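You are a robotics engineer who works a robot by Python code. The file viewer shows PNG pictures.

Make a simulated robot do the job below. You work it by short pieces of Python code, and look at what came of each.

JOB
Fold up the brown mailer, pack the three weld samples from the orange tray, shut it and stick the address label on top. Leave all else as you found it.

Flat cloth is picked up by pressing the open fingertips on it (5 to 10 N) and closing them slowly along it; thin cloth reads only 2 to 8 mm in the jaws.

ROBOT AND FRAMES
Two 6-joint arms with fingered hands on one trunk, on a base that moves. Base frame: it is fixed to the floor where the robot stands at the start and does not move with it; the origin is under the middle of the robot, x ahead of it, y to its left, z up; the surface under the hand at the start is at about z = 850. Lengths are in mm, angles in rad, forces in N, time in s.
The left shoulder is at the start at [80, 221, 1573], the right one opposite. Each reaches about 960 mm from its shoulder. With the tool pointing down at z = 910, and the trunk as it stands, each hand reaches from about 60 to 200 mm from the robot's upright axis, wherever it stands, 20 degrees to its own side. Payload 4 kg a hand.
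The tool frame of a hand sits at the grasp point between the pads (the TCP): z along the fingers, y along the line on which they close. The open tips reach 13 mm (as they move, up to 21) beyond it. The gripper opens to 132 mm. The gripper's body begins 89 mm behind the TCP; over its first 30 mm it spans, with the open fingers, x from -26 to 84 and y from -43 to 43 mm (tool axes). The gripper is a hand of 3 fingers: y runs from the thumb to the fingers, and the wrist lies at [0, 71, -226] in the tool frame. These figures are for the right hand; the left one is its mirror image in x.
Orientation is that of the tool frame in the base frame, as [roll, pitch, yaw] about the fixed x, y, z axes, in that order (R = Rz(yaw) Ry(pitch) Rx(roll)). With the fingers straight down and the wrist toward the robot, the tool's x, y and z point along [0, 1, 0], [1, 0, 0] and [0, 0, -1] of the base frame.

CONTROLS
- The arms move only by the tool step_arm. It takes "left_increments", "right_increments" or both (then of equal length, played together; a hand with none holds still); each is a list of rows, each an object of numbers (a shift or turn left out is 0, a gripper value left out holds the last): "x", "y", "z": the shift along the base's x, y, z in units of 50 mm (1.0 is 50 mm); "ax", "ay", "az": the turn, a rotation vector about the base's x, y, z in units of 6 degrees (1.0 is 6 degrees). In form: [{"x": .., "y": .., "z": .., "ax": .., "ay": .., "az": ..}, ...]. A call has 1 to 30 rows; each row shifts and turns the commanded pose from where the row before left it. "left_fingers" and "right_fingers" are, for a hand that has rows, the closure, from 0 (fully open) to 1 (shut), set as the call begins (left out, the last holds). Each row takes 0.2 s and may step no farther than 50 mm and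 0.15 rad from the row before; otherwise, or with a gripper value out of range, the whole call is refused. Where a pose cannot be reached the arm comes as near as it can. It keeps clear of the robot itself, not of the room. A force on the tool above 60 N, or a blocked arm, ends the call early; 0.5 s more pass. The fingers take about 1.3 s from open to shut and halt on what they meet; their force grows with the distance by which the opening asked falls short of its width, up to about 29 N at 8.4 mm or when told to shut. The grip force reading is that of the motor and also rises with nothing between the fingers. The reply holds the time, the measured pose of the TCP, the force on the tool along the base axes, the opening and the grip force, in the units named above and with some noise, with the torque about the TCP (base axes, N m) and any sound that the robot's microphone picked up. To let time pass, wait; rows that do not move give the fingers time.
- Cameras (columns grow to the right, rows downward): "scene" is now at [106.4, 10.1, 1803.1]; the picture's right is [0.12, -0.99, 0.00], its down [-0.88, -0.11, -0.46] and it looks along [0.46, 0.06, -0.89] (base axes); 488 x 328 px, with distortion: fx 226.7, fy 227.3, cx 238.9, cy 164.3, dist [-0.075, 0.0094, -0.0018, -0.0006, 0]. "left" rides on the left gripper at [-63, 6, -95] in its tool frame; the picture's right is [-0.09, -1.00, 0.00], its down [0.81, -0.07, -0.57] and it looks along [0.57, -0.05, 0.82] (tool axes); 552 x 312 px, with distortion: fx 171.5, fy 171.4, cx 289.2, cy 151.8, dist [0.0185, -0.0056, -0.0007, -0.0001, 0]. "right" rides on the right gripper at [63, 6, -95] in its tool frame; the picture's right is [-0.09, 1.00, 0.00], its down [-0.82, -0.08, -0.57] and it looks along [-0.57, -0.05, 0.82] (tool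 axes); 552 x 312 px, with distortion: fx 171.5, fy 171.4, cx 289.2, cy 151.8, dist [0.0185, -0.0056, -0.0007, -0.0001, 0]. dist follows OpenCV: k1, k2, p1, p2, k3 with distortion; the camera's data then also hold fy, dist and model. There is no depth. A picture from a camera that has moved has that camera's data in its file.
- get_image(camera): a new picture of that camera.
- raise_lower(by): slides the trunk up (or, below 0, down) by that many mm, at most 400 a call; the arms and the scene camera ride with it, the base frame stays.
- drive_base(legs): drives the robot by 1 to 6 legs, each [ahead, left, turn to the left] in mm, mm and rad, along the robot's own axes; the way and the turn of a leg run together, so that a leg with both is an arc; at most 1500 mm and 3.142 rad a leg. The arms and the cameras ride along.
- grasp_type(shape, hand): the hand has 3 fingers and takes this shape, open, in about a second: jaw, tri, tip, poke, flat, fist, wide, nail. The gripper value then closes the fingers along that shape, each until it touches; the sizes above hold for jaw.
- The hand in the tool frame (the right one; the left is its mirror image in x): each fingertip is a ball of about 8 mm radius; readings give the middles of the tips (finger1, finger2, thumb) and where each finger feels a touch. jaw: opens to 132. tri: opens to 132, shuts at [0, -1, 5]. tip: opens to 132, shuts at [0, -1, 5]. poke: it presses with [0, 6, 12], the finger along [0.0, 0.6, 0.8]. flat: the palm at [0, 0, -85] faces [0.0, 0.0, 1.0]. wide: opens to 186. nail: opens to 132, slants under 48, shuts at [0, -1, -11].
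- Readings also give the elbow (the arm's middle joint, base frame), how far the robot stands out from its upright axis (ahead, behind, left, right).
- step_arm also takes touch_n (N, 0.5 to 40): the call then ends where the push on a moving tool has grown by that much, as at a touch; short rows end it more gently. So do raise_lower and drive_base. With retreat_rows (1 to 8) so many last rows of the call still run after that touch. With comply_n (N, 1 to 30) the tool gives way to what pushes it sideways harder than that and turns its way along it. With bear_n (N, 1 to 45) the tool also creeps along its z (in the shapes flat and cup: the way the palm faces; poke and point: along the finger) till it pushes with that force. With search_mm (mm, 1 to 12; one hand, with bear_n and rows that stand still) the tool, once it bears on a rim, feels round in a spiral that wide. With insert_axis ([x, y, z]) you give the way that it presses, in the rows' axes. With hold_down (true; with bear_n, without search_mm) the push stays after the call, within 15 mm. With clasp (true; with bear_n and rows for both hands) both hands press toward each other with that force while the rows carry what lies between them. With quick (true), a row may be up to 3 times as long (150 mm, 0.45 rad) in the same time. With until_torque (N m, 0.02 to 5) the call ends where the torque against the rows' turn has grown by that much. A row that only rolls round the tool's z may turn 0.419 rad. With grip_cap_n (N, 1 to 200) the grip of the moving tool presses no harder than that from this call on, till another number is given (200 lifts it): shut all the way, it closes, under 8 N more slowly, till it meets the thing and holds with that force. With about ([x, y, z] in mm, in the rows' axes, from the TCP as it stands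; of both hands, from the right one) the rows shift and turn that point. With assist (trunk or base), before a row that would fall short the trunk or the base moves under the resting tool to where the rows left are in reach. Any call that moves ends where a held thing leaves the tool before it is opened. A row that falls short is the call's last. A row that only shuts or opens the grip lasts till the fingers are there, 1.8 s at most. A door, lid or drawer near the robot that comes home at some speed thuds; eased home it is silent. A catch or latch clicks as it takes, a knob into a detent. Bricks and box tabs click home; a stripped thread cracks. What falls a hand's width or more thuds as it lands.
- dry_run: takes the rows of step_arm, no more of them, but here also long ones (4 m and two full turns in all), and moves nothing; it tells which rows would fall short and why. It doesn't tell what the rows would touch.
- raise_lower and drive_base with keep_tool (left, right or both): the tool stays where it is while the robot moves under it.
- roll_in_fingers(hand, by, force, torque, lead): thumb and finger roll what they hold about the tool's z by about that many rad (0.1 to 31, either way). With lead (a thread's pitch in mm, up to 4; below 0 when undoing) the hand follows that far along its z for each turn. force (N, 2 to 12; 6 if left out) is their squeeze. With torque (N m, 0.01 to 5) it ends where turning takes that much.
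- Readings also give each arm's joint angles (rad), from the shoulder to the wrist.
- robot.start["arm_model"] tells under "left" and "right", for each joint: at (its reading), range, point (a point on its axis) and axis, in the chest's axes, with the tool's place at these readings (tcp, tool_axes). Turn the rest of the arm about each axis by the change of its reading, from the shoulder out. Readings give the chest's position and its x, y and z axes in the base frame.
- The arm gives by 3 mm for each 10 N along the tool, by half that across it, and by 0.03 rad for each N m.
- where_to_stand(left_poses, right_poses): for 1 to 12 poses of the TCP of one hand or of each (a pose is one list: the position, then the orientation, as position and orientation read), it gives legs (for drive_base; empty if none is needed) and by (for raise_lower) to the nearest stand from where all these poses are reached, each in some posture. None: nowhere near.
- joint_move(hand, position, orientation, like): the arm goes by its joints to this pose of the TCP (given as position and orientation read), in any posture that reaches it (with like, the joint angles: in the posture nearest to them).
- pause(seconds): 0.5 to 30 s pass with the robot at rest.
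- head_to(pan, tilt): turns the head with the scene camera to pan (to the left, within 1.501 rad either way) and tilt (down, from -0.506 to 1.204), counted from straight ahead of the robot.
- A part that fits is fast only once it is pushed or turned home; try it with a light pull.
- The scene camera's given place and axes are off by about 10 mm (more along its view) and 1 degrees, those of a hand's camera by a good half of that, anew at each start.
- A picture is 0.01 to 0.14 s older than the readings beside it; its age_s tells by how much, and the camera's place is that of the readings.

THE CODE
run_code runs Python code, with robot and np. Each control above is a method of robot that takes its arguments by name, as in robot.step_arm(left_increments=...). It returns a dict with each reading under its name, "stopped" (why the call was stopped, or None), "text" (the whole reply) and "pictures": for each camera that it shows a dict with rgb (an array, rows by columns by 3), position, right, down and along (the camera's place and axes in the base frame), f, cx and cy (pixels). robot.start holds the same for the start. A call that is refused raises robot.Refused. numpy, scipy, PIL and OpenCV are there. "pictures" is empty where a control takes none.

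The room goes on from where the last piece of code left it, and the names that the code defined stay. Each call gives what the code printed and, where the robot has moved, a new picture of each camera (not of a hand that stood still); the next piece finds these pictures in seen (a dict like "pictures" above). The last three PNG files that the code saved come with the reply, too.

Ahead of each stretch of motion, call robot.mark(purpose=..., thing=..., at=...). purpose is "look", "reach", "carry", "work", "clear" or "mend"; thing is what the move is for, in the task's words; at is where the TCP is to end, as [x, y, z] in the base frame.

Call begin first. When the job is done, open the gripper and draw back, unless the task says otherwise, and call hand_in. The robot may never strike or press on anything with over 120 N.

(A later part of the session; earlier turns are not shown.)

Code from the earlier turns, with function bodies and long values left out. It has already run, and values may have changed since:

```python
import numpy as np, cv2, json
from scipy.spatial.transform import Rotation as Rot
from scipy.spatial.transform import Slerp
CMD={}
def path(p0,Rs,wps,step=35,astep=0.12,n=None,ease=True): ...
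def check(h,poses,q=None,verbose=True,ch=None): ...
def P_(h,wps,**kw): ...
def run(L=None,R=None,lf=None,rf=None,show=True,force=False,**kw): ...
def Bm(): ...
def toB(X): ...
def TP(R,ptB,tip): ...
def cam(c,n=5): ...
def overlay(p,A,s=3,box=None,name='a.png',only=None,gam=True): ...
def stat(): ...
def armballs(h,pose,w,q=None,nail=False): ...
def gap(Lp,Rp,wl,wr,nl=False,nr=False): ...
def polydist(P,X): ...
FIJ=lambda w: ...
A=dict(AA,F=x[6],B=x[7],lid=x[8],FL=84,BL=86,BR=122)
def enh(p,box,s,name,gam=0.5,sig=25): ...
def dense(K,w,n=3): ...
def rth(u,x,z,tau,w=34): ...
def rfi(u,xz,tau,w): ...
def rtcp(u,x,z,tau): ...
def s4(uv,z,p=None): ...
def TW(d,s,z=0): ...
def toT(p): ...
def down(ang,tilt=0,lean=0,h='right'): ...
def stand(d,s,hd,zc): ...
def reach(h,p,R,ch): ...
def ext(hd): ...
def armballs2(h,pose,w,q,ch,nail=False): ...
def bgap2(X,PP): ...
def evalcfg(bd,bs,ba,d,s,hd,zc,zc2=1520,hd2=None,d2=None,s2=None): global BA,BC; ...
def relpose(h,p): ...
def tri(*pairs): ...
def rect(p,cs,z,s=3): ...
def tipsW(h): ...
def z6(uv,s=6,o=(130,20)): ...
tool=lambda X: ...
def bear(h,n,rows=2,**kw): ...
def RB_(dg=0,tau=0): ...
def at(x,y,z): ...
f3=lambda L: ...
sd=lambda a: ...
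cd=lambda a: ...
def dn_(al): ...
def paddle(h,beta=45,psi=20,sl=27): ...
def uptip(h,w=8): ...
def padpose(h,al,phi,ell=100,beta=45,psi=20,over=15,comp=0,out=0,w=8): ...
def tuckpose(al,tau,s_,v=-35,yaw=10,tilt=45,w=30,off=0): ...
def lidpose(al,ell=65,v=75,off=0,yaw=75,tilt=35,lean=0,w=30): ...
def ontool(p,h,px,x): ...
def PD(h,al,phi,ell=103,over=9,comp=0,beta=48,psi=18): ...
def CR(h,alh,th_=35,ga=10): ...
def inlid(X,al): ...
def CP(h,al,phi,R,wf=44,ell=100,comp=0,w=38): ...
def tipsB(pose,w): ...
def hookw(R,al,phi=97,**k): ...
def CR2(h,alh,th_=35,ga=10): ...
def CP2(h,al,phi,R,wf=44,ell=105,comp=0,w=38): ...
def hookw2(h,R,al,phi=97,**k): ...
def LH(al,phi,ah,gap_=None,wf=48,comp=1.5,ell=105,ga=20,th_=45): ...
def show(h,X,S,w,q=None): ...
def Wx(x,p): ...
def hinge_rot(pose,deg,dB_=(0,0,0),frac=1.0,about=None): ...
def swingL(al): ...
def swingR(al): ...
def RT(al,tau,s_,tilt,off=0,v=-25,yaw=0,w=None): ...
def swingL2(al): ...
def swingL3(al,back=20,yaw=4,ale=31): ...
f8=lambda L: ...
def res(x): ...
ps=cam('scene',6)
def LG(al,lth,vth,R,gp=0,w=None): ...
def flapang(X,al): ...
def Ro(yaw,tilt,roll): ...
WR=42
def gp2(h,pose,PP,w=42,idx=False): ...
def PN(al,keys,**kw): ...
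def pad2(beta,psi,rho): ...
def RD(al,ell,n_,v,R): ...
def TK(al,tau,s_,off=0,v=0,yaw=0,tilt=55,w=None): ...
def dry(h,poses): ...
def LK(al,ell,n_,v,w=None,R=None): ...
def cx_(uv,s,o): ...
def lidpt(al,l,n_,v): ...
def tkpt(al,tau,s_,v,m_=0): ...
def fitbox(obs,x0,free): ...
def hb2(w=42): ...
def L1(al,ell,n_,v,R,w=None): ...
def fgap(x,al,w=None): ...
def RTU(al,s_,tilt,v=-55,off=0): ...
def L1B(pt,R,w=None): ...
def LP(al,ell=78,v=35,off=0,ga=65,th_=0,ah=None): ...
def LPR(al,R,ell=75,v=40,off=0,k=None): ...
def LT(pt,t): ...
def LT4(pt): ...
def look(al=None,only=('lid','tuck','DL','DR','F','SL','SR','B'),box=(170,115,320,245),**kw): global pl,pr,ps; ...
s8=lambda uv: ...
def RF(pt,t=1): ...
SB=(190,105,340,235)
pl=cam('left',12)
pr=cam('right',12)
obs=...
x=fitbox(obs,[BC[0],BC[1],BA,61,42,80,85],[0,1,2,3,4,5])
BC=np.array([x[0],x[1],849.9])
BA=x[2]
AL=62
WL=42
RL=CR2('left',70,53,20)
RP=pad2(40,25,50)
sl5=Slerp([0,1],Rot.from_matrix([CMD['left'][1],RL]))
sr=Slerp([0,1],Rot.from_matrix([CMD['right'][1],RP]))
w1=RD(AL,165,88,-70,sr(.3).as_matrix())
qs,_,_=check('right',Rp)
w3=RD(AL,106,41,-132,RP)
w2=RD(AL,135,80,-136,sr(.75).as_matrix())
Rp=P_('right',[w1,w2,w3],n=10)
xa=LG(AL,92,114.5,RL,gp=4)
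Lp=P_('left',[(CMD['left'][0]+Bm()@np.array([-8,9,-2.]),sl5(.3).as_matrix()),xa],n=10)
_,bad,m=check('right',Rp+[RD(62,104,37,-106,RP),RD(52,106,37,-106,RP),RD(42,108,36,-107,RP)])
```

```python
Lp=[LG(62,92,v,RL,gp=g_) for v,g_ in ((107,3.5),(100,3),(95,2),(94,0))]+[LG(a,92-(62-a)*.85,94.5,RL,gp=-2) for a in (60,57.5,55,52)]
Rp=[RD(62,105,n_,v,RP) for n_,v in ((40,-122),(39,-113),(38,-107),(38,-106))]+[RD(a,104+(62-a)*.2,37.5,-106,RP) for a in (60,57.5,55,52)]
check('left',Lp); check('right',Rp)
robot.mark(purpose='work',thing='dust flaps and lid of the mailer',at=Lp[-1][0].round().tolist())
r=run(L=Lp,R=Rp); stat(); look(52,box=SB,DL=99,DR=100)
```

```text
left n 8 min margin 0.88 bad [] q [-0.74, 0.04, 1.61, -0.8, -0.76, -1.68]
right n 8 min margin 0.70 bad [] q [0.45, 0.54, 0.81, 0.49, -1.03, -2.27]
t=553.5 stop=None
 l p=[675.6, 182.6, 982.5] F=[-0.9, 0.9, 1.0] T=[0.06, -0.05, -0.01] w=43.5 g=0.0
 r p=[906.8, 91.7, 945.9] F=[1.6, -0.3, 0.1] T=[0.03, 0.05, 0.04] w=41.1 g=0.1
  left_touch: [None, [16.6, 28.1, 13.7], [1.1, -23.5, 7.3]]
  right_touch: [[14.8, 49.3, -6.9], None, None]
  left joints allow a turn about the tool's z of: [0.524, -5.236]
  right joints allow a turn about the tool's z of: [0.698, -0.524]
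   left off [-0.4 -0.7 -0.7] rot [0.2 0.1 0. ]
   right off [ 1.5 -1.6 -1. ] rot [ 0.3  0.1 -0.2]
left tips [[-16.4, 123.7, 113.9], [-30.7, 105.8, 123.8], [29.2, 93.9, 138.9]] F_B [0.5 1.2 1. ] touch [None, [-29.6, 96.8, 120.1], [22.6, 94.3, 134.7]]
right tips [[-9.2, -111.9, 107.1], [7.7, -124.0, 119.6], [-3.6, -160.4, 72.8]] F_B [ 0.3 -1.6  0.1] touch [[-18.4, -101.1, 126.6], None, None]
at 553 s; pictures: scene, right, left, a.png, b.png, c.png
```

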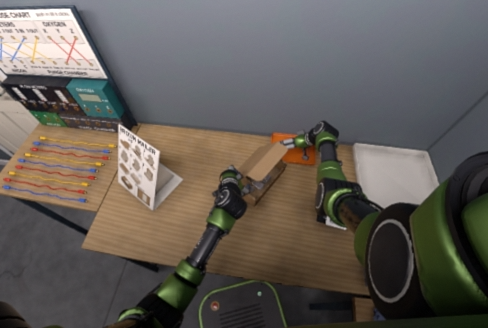

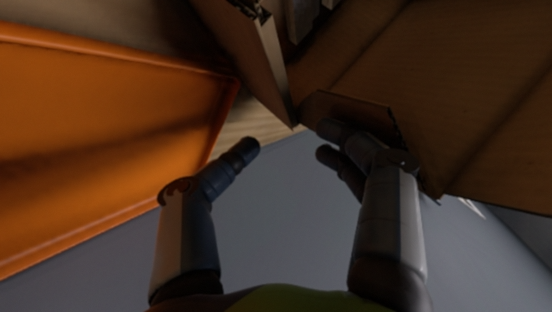

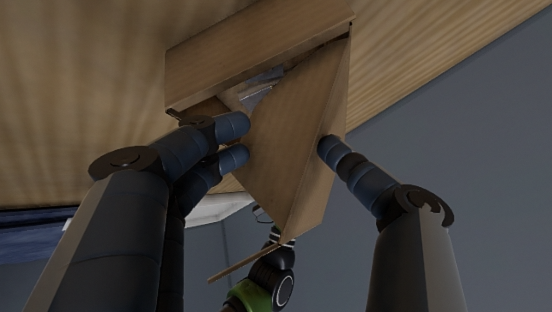

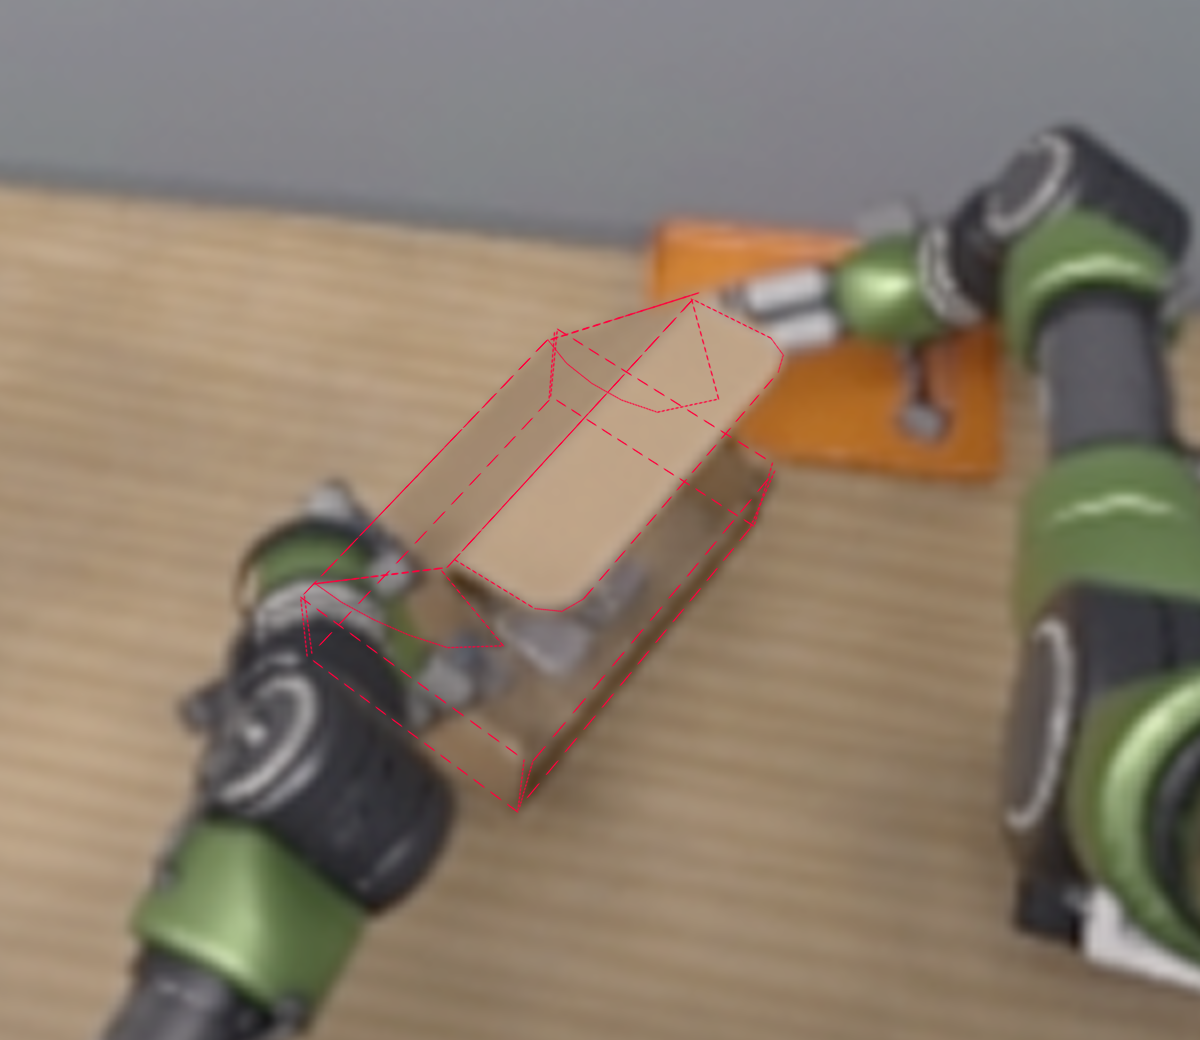

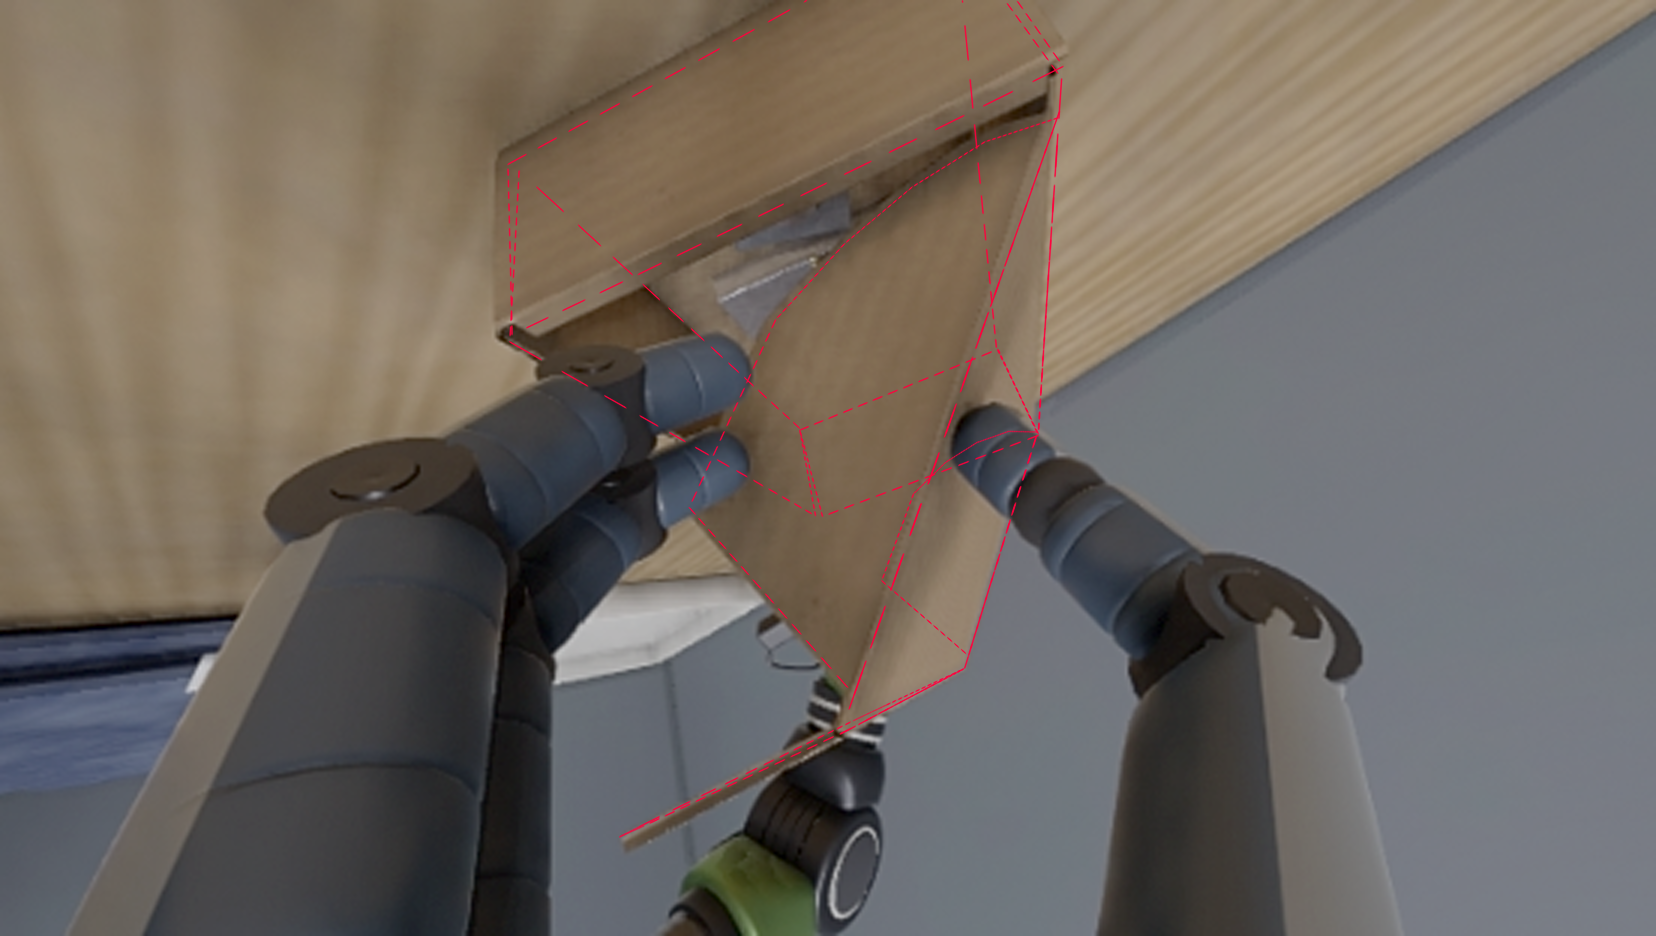

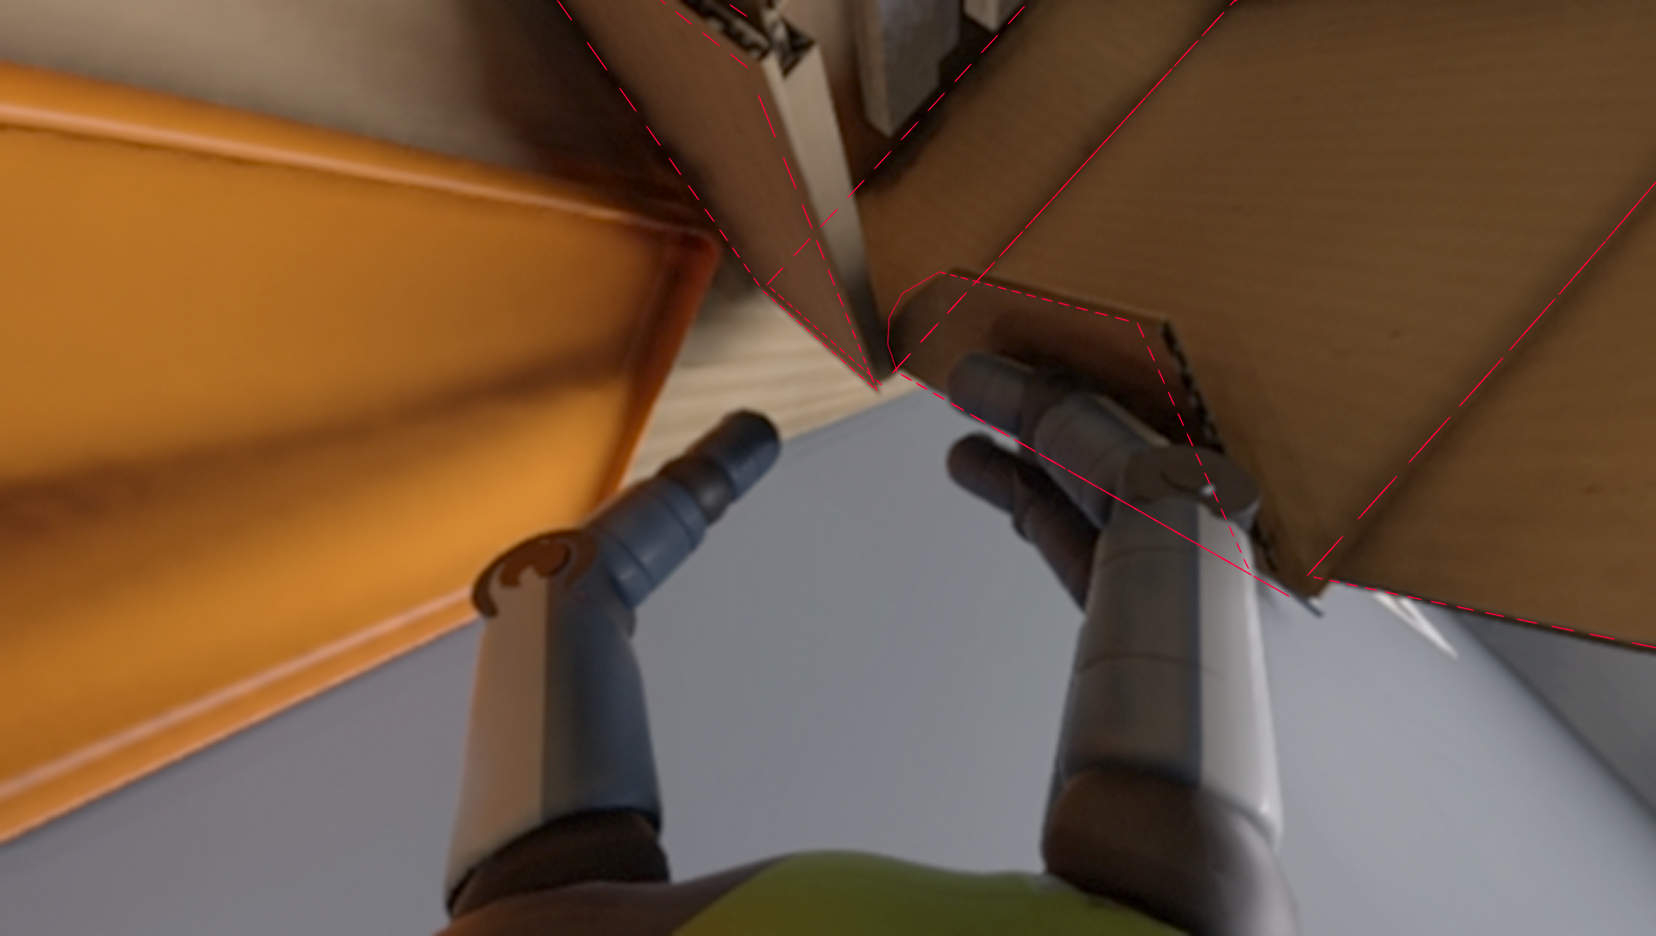

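```python
als=[49,46,43.5,41]
Lp=[LG(a,92-(62-a)*.75,94.5,RL,gp=-2) for a in als]; Rp=[RD(a,104+(62-a)*.22,37,-106.5,RP) for a in als]
print(flapang(tipsB(Lp[-1],WL)[:2],41),gp2('right',Rp[-1],PN(41,('tuck','lid','SR1'))))
robot.mark(purpose='work',thing='lid of the mailer',at=Lp[-1][0].round().tolist())
r=run(L=Lp,R=Rp); stat(); look(41.5,box=SB,DL=99,DR=100)
H42=hb2(42).copy(); H42[:,0]*=-1; msk=np.ones(len(H42),bool); msk[24:26]=False
res_=[]
for ah in (70,80,90,100,110):
  for th_ in (45,55,65):
    for ga in (25,32,40,48):
        R=CR2('left',ah,th_,ga); gmin=99; poses=path(*CMD['left'],[LG(41,76,92,R)])
        for al in (41,30,20,10,0):
            x_=LG(al,76,92,R); poses.append(x_); X=toB(x_[0]+H42[:,:3]@R.T)
            for k,P in PN(al,('lid','DL','SL1','SL','tuck'),DL=89,tuck=95).items(): gmin=min(gmin,(polydist(P,X[msk])-H42[msk,3]-1.5).min())
        if gmin<3: continue
        qs,bad,m=check('left',poses,verbose=False)
        if bad: continue
        res_.append((round(np.degrees(Rot.from_matrix(R@RL.T).magnitude())),ah,th_,ga,round(gmin,1),round(m,2),round(min(abs(q[4]) for q in qs),2),gap([LG(24,76,92,R)],[TK(24,106,42,v=45,tilt=54)],42,42)))
for r_ in sorted(res_)[:16]: print(r_)
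```

```text
[(111, 40, 102), (95, 45, 78)] {'lid': 11.4, 'tuck': 20.3, 'SR1': 12.5}
t=555.0 stop=None
 l p=[672.1, 176.6, 970.1] F=[-0.3, 0.9, 4.0] T=[0.1, -0.07, -0.01] w=42.0 g=0.1
 r p=[902.9, 81.2, 928.8] F=[1.8, -1.0, -0.2] T=[0.02, -0.01, 0.03] w=41.6 g=0.1
  left_touch: [None, [16.0, 27.6, 13.0], [-0.1, -23.0, 8.0]]
  right_touch: [[14.7, 51.4, -7.0], None, None]
  left joints allow a turn about the tool's z of: [0.524, -5.236]
  right joints allow a turn about the tool's z of: [0.524, -0.349]
   left off [-1.5  0.1  1.6] rot [ 0.1 -0.  -0. ]
   right off [ 1.1 -1.2 -1. ] rot [ 0.3  0.1 -0.3]
left tips [[-23.2, 124.9, 101.4], [-36.1, 107.4, 112.5], [21.5, 95.6, 127.0]] F_B [0.7 0.6 4. ] touch [None, [-35.8, 98.7, 108.2], [15.9, 96.3, 121.0]]
right tips [[-20.4, -111.8, 90.0], [-3.4, -123.9, 102.5], [-14.8, -160.3, 55.7]] F_B [-0.3 -2.  -0.2] touch [[-29.5, -99.5, 111.0], None, None]
(26, 90, 65, 40, np.float64(5.8), np.float64(0.54), np.float64(0.75), [58])
(28, 70, 55, 48, np.float64(4.4), np.float64(0.34), np.float64(0.58), [64])
(28, 90, 55, 40, np.float64(6.1), np.float64(0.46), np.float64(0.66), [59])
(29, 70, 45, 48, np.float64(5.2), np.float64(0.15), np.float64(0.48), [65])
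(29, 80, 55, 48, np.float64(6.3), np.float64(0.27), np.float64(0.64), [65])
(30, 70, 65, 48, np.float64(3.7), np.float64(0.46), np.float64(0.71), [63])
(30, 80, 65, 48, np.float64(4.9), np.float64(0.38), np.float64(0.73), [64])
(32, 80, 45, 48, np.float64(6.7), np.float64(0.08), np.float64(0.56), [66])
(32, 90, 45, 40, np.float64(5.1), np.float64(0.31), np.float64(0.55), [61])
(32, 90, 65, 48, np.float64(6.8), np.float64(0.32), np.float64(0.72), [66])
(33, 100, 65, 40, np.float64(5.3), np.float64(0.48), np.float64(0.74), [61])
(34, 90, 55, 48, np.float64(6.1), np.float64(0.22), np.float64(0.67), [67])
(35, 100, 55, 40, np.float64(4.4), np.float64(0.42), np.float64(0.7), [63])
(37, 100, 65, 48, np.float64(5.3), np.float64(0.27), np.float64(0.72), [69])
(38, 90, 45, 48, np.float64(5.1), np.float64(0.01), np.float64(0.61), [69])
(40, 100, 45, 40, np.float64(3.3), np.float64(0.24), np.float64(0.63), [64])
at 555 s; pictures: scene, right, left, a.png, b.png, c.png
```

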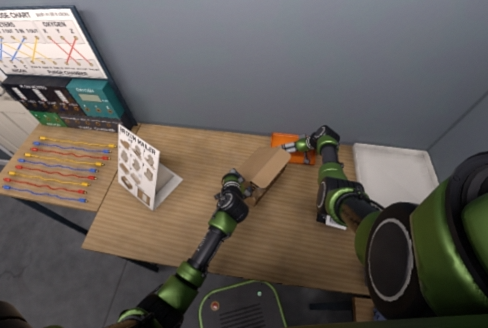

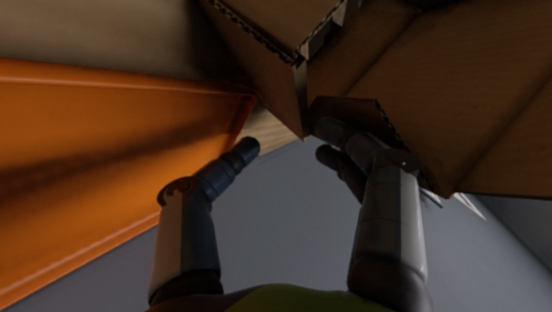

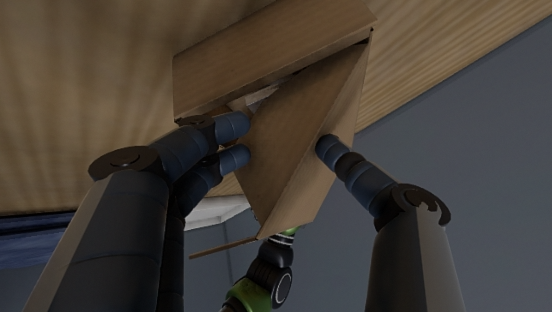

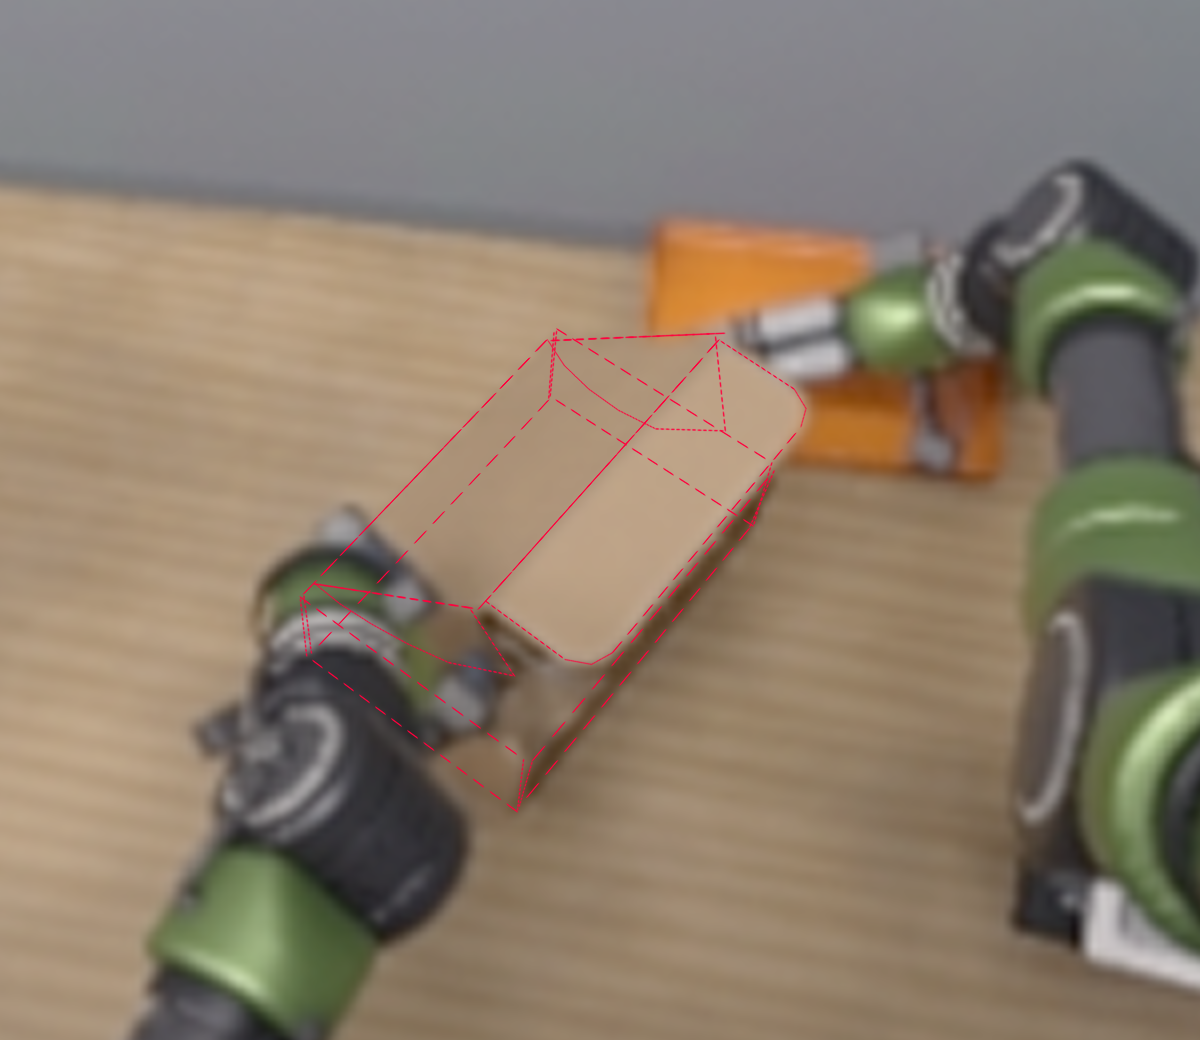

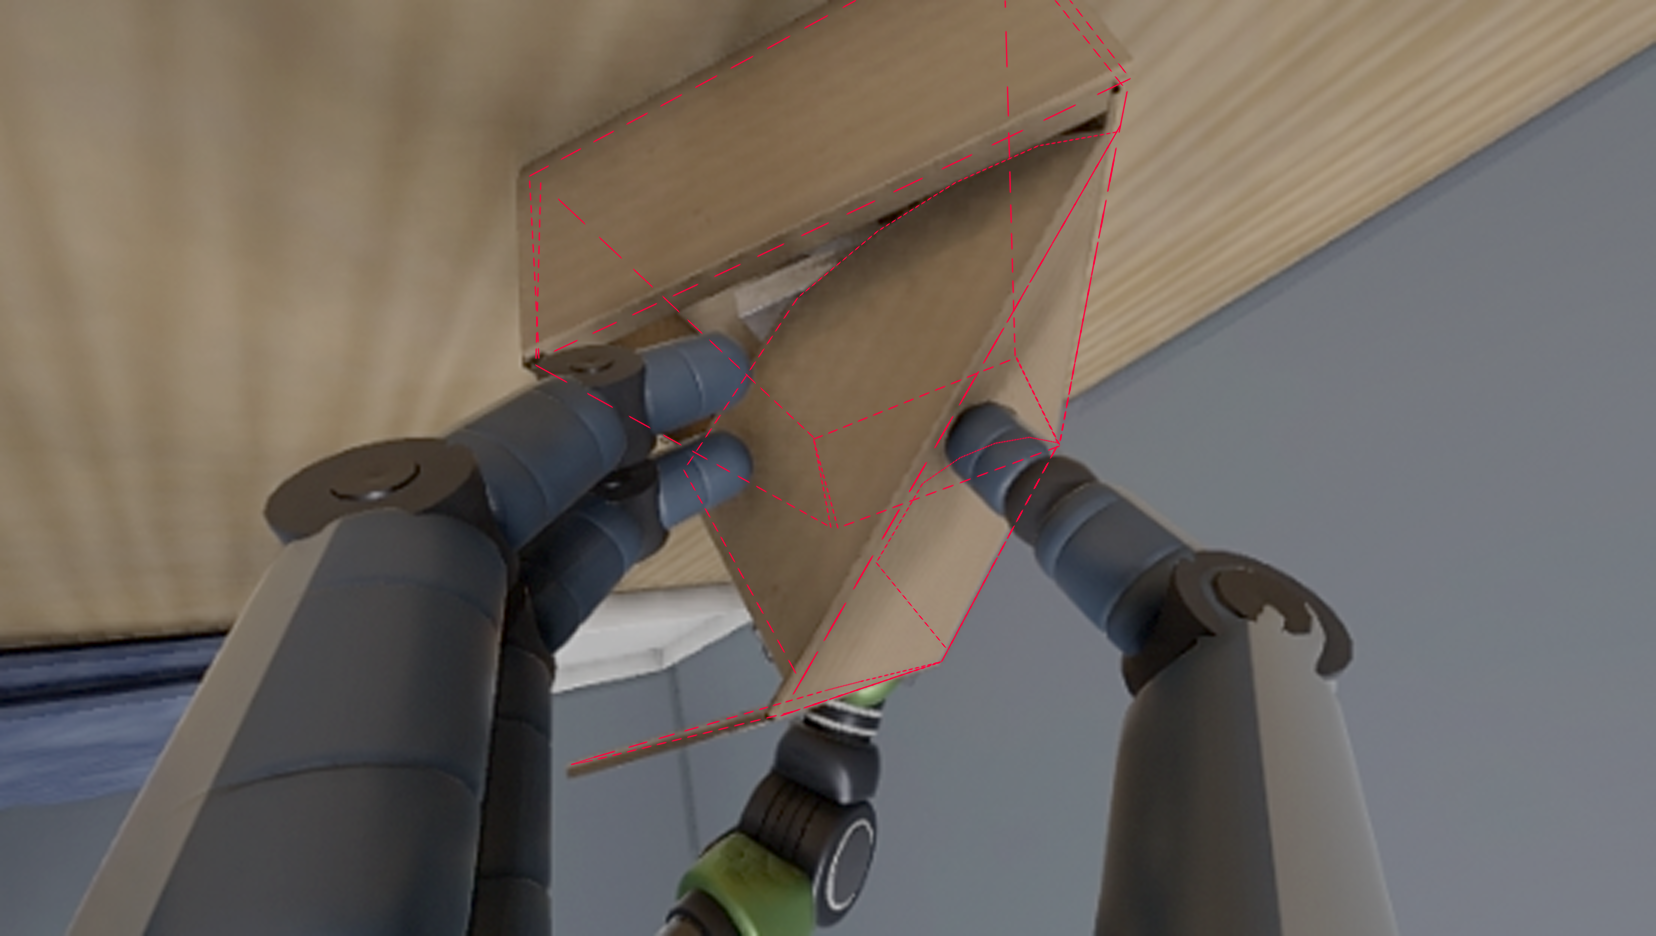

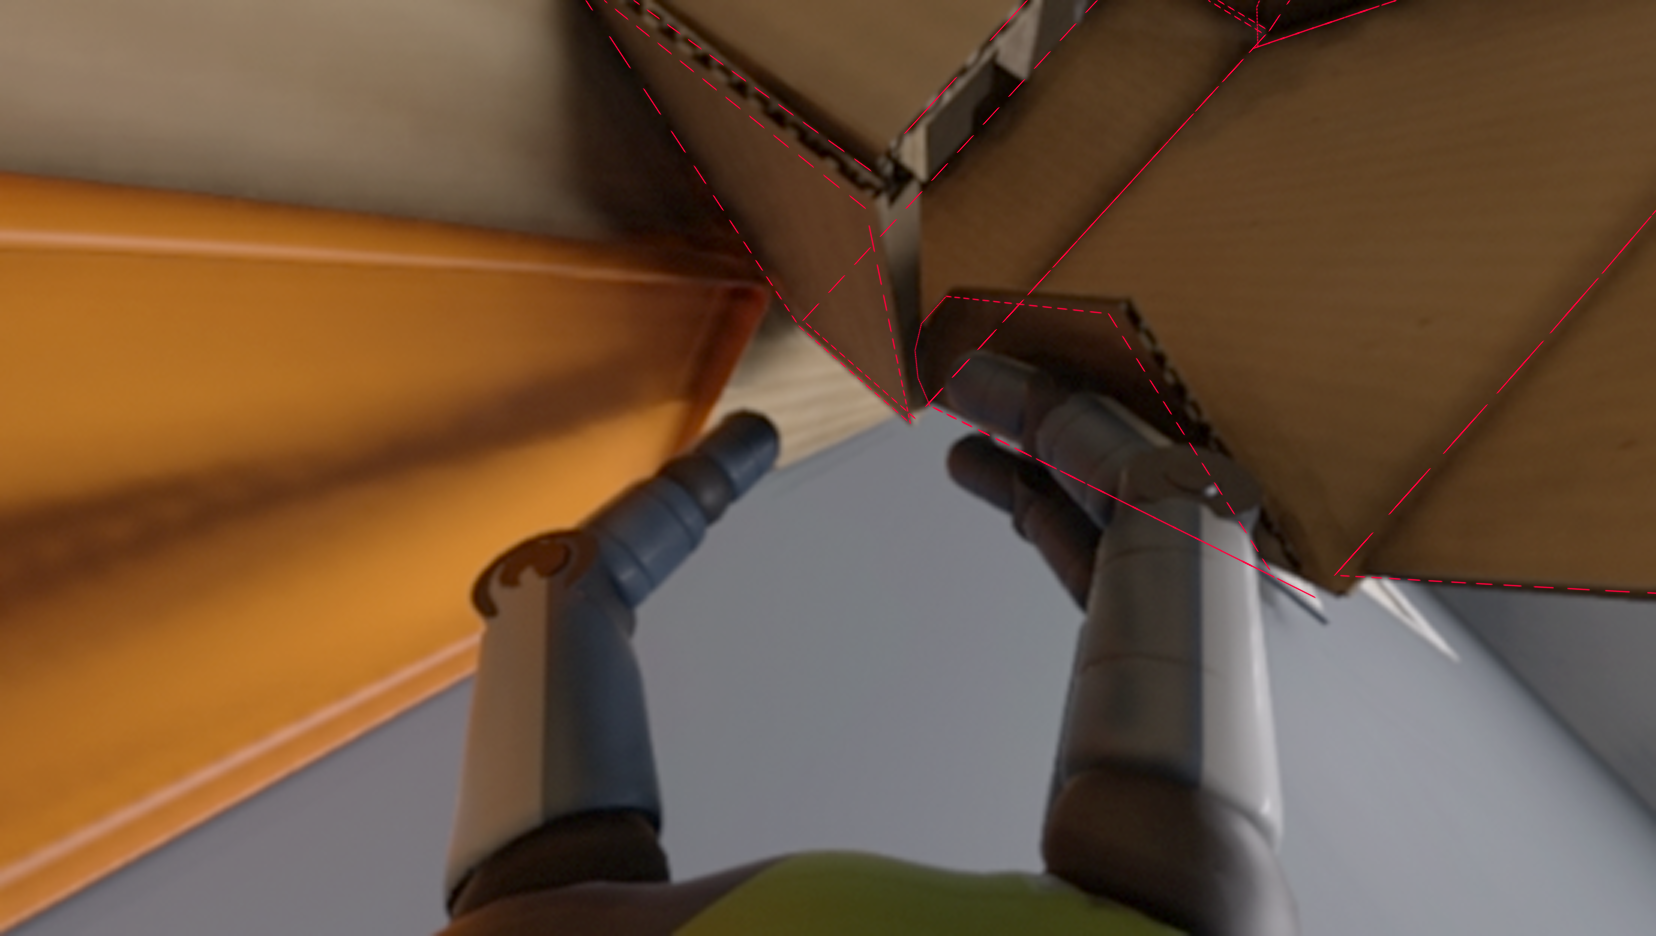

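```python
AL=41.7; A.update(lid=180-A['B']-AL,tuck=45,DL=89,DR=89)
RLf=CR2('left',90,60,40); RLm=CR2('left',74,55,32); s1=Slerp([0,.45,1],Rot.from_matrix([RL,RLm,RLf]))
Lp=[LG(41,76.3,94.5-2.5*t,s1(t).as_matrix(),gp=-2+1.0*t) for t in np.linspace(0,1,13)[1:]]
def gL(x_,al,tau):
    X=toB(x_[0]+H42[:,:3]@x_[1].T); return {k:round(float((polydist(P,X[msk])-H42[msk,3]-1.5).min()),1) for k,P in PN(al,('lid','DL','SL1','tuck'),DL=89,tuck=tau).items()}
for x_ in Lp[::2]+Lp[-1:]: print('L',gL(x_,AL,45))
VR=40; x1=TK(AL,45,43,off=3,v=VR,tilt=54); sr=Slerp([0,1],Rot.from_matrix([RP,x1[1]]))
def RF(pt,t=1): R=sr(t).as_matrix(); return (TP(R,pt,FIJ(WR)),R)
w1=RD(AL,116,34,-130,sr(.05).as_matrix()); w2=RF((-55,-150,165),.55); w3=RF((-76,-110,192),.9); w4=RF((-78,0,188))
Rp=[RD(AL,110,36,-119,RP)]+path(*RD(AL,110,36,-119,RP),[w1,w2,w3,w4,x1],n=11)
check('left',Lp); check('right',Rp); dry('left',Lp); dry('right',Rp)
for y_ in Rp: print('R',gp2('right',y_,PN(AL,('lid','tuck','DR','SR1','SR','F'))))
print(gap(Lp,Rp,42,42))
```

```text
L {'lid': 7.5, 'tuck': 34.0, 'DL': -7.4, 'SL1': 23.6}
L {'lid': 7.8, 'tuck': 35.8, 'DL': -3.4, 'SL1': 26.8}
L {'lid': 8.0, 'tuck': 37.7, 'DL': 0.6, 'SL1': 30.3}
L {'lid': 8.3, 'tuck': 36.9, 'DL': 2.9, 'SL1': 34.4}
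L {'lid': 8.4, 'tuck': 35.2, 'DL': 4.8, 'SL1': 38.8}
L {'lid': 8.5, 'tuck': 32.6, 'DL': 6.5, 'SL1': 43.1}
L {'lid': 8.5, 'tuck': 31.5, 'DL': 7.3, 'SL1': 45.2}
left n 12 min margin 0.51 bad [] q [-0.53, 0.15, 1.55, 0.06, -0.86, -2.49]
right n 12 min margin 0.30 bad [] q [0.32, -0.18, 1.98, 0.2, -1.66, -0.94]
every row is in reach
left fingertips at the last pose, as now bent (base frame): [[641.0, 176.0, 970.0], [651.0, 158.0, 982.0], [696.0, 197.0, 976.0]]
every row is in reach
right fingertips at the last pose, as now bent (base frame): [[701.0, 87.0, 1026.0], [724.0, 79.0, 1026.0], [701.0, 50.0, 979.0]]
R {'F': 55.3, 'lid': 20.4, 'tuck': 27.7, 'DR': 2.9, 'SR': 16.8, 'SR1': 16.8}
R {'F': 59.3, 'lid': 28.4, 'tuck': 29.1, 'DR': 14.3, 'SR': 35.1, 'SR1': 35.1}
R {'F': 64.9, 'lid': 24.3, 'tuck': 24.9, 'DR': 17.9, 'SR': 50.5, 'SR1': 50.5}
R {'F': 63.6, 'lid': 25.2, 'tuck': 23.3, 'DR': 23.4, 'SR': 58.2, 'SR1': 58.2}
R {'F': 66.4, 'lid': 31.6, 'tuck': 28.2, 'DR': 32.0, 'SR': 63.2, 'SR1': 63.5}
R {'F': 63.3, 'lid': 28.8, 'tuck': 20.5, 'DR': 33.3, 'SR': 61.1, 'SR1': 62.2}
R {'F': 63.3, 'lid': 30.2, 'tuck': 12.4, 'DR': 36.7, 'SR': 62.4, 'SR1': 64.2}
R {'F': 71.9, 'lid': 39.8, 'tuck': 17.7, 'DR': 47.0, 'SR': 72.2, 'SR1': 74.3}
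R {'F': 71.8, 'lid': 39.1, 'tuck': 14.7, 'DR': 49.1, 'SR': 80.7, 'SR1': 79.9}
R {'F': 71.2, 'lid': 39.3, 'tuck': 16.0, 'DR': 70.1, 'SR': 103.1, 'SR1': 100.2}
R {'F': 70.0, 'lid': 39.1, 'tuck': 14.1, 'DR': 100.5, 'SR': 132.9, 'SR1': 128.8}
R {'F': 60.0, 'lid': 35.3, 'tuck': 3.0, 'DR': 132.5, 'SR': 160.9, 'SR1': 156.1}
[198, 200, 199, 202, 208, 213, 216, 208, 178, 146, 113, 79]
at 555 s; pictures: scene
```

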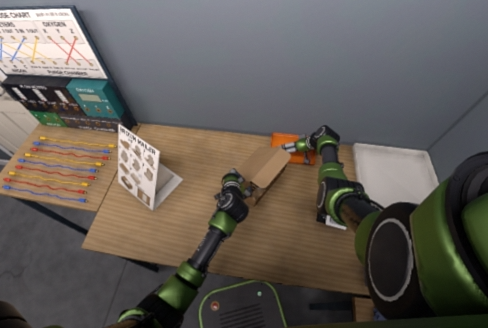

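```python
robot.mark(purpose='reach',thing='tuck flap of the lid',at=x1[0].round().tolist())
r=run(L=Lp,R=Rp); stat(); look(AL,box=SB)
```

```text
t=558.1 stop=None
 l p=[669.2, 183.7, 980.0] F=[0.0, 1.6, 0.5] T=[0.02, -0.04, 0.02] w=41.1 g=0.1
 r p=[706.9, 58.3, 1008.2] F=[-0.3, -0.6, 0.2] T=[0.03, -0.02, 0.02] w=41.4 g=0.0
  left_touch: [None, None, [0.6, -25.0, 11.6]]
  left joints allow a turn about the tool's z of: [0.349, -2.094]
  right joints allow a turn about the tool's z of: [1.047, -1.396]
   left off [-0.9 -0.3  0.9] rot [-0.  -0.2 -0.1]
   right off [ 2.1 -6.8  2.7] rot [-0.2  0.1 -0.2]
left tips [[-15.0, 138.1, 119.6], [-29.9, 123.3, 131.9], [21.4, 93.7, 125.4]] F_B [1.5 0.5 0.5] touch [None, None, [15.7, 92.7, 120.4]]
right tips [[-83.8, 48.1, 178.3], [-83.4, 23.8, 178.9], [-118.7, 35.8, 131.4]] F_B [-0.7  0.1  0.2] touch None
at 558 s; pictures: scene, right, left, a.png, b.png, c.png
```

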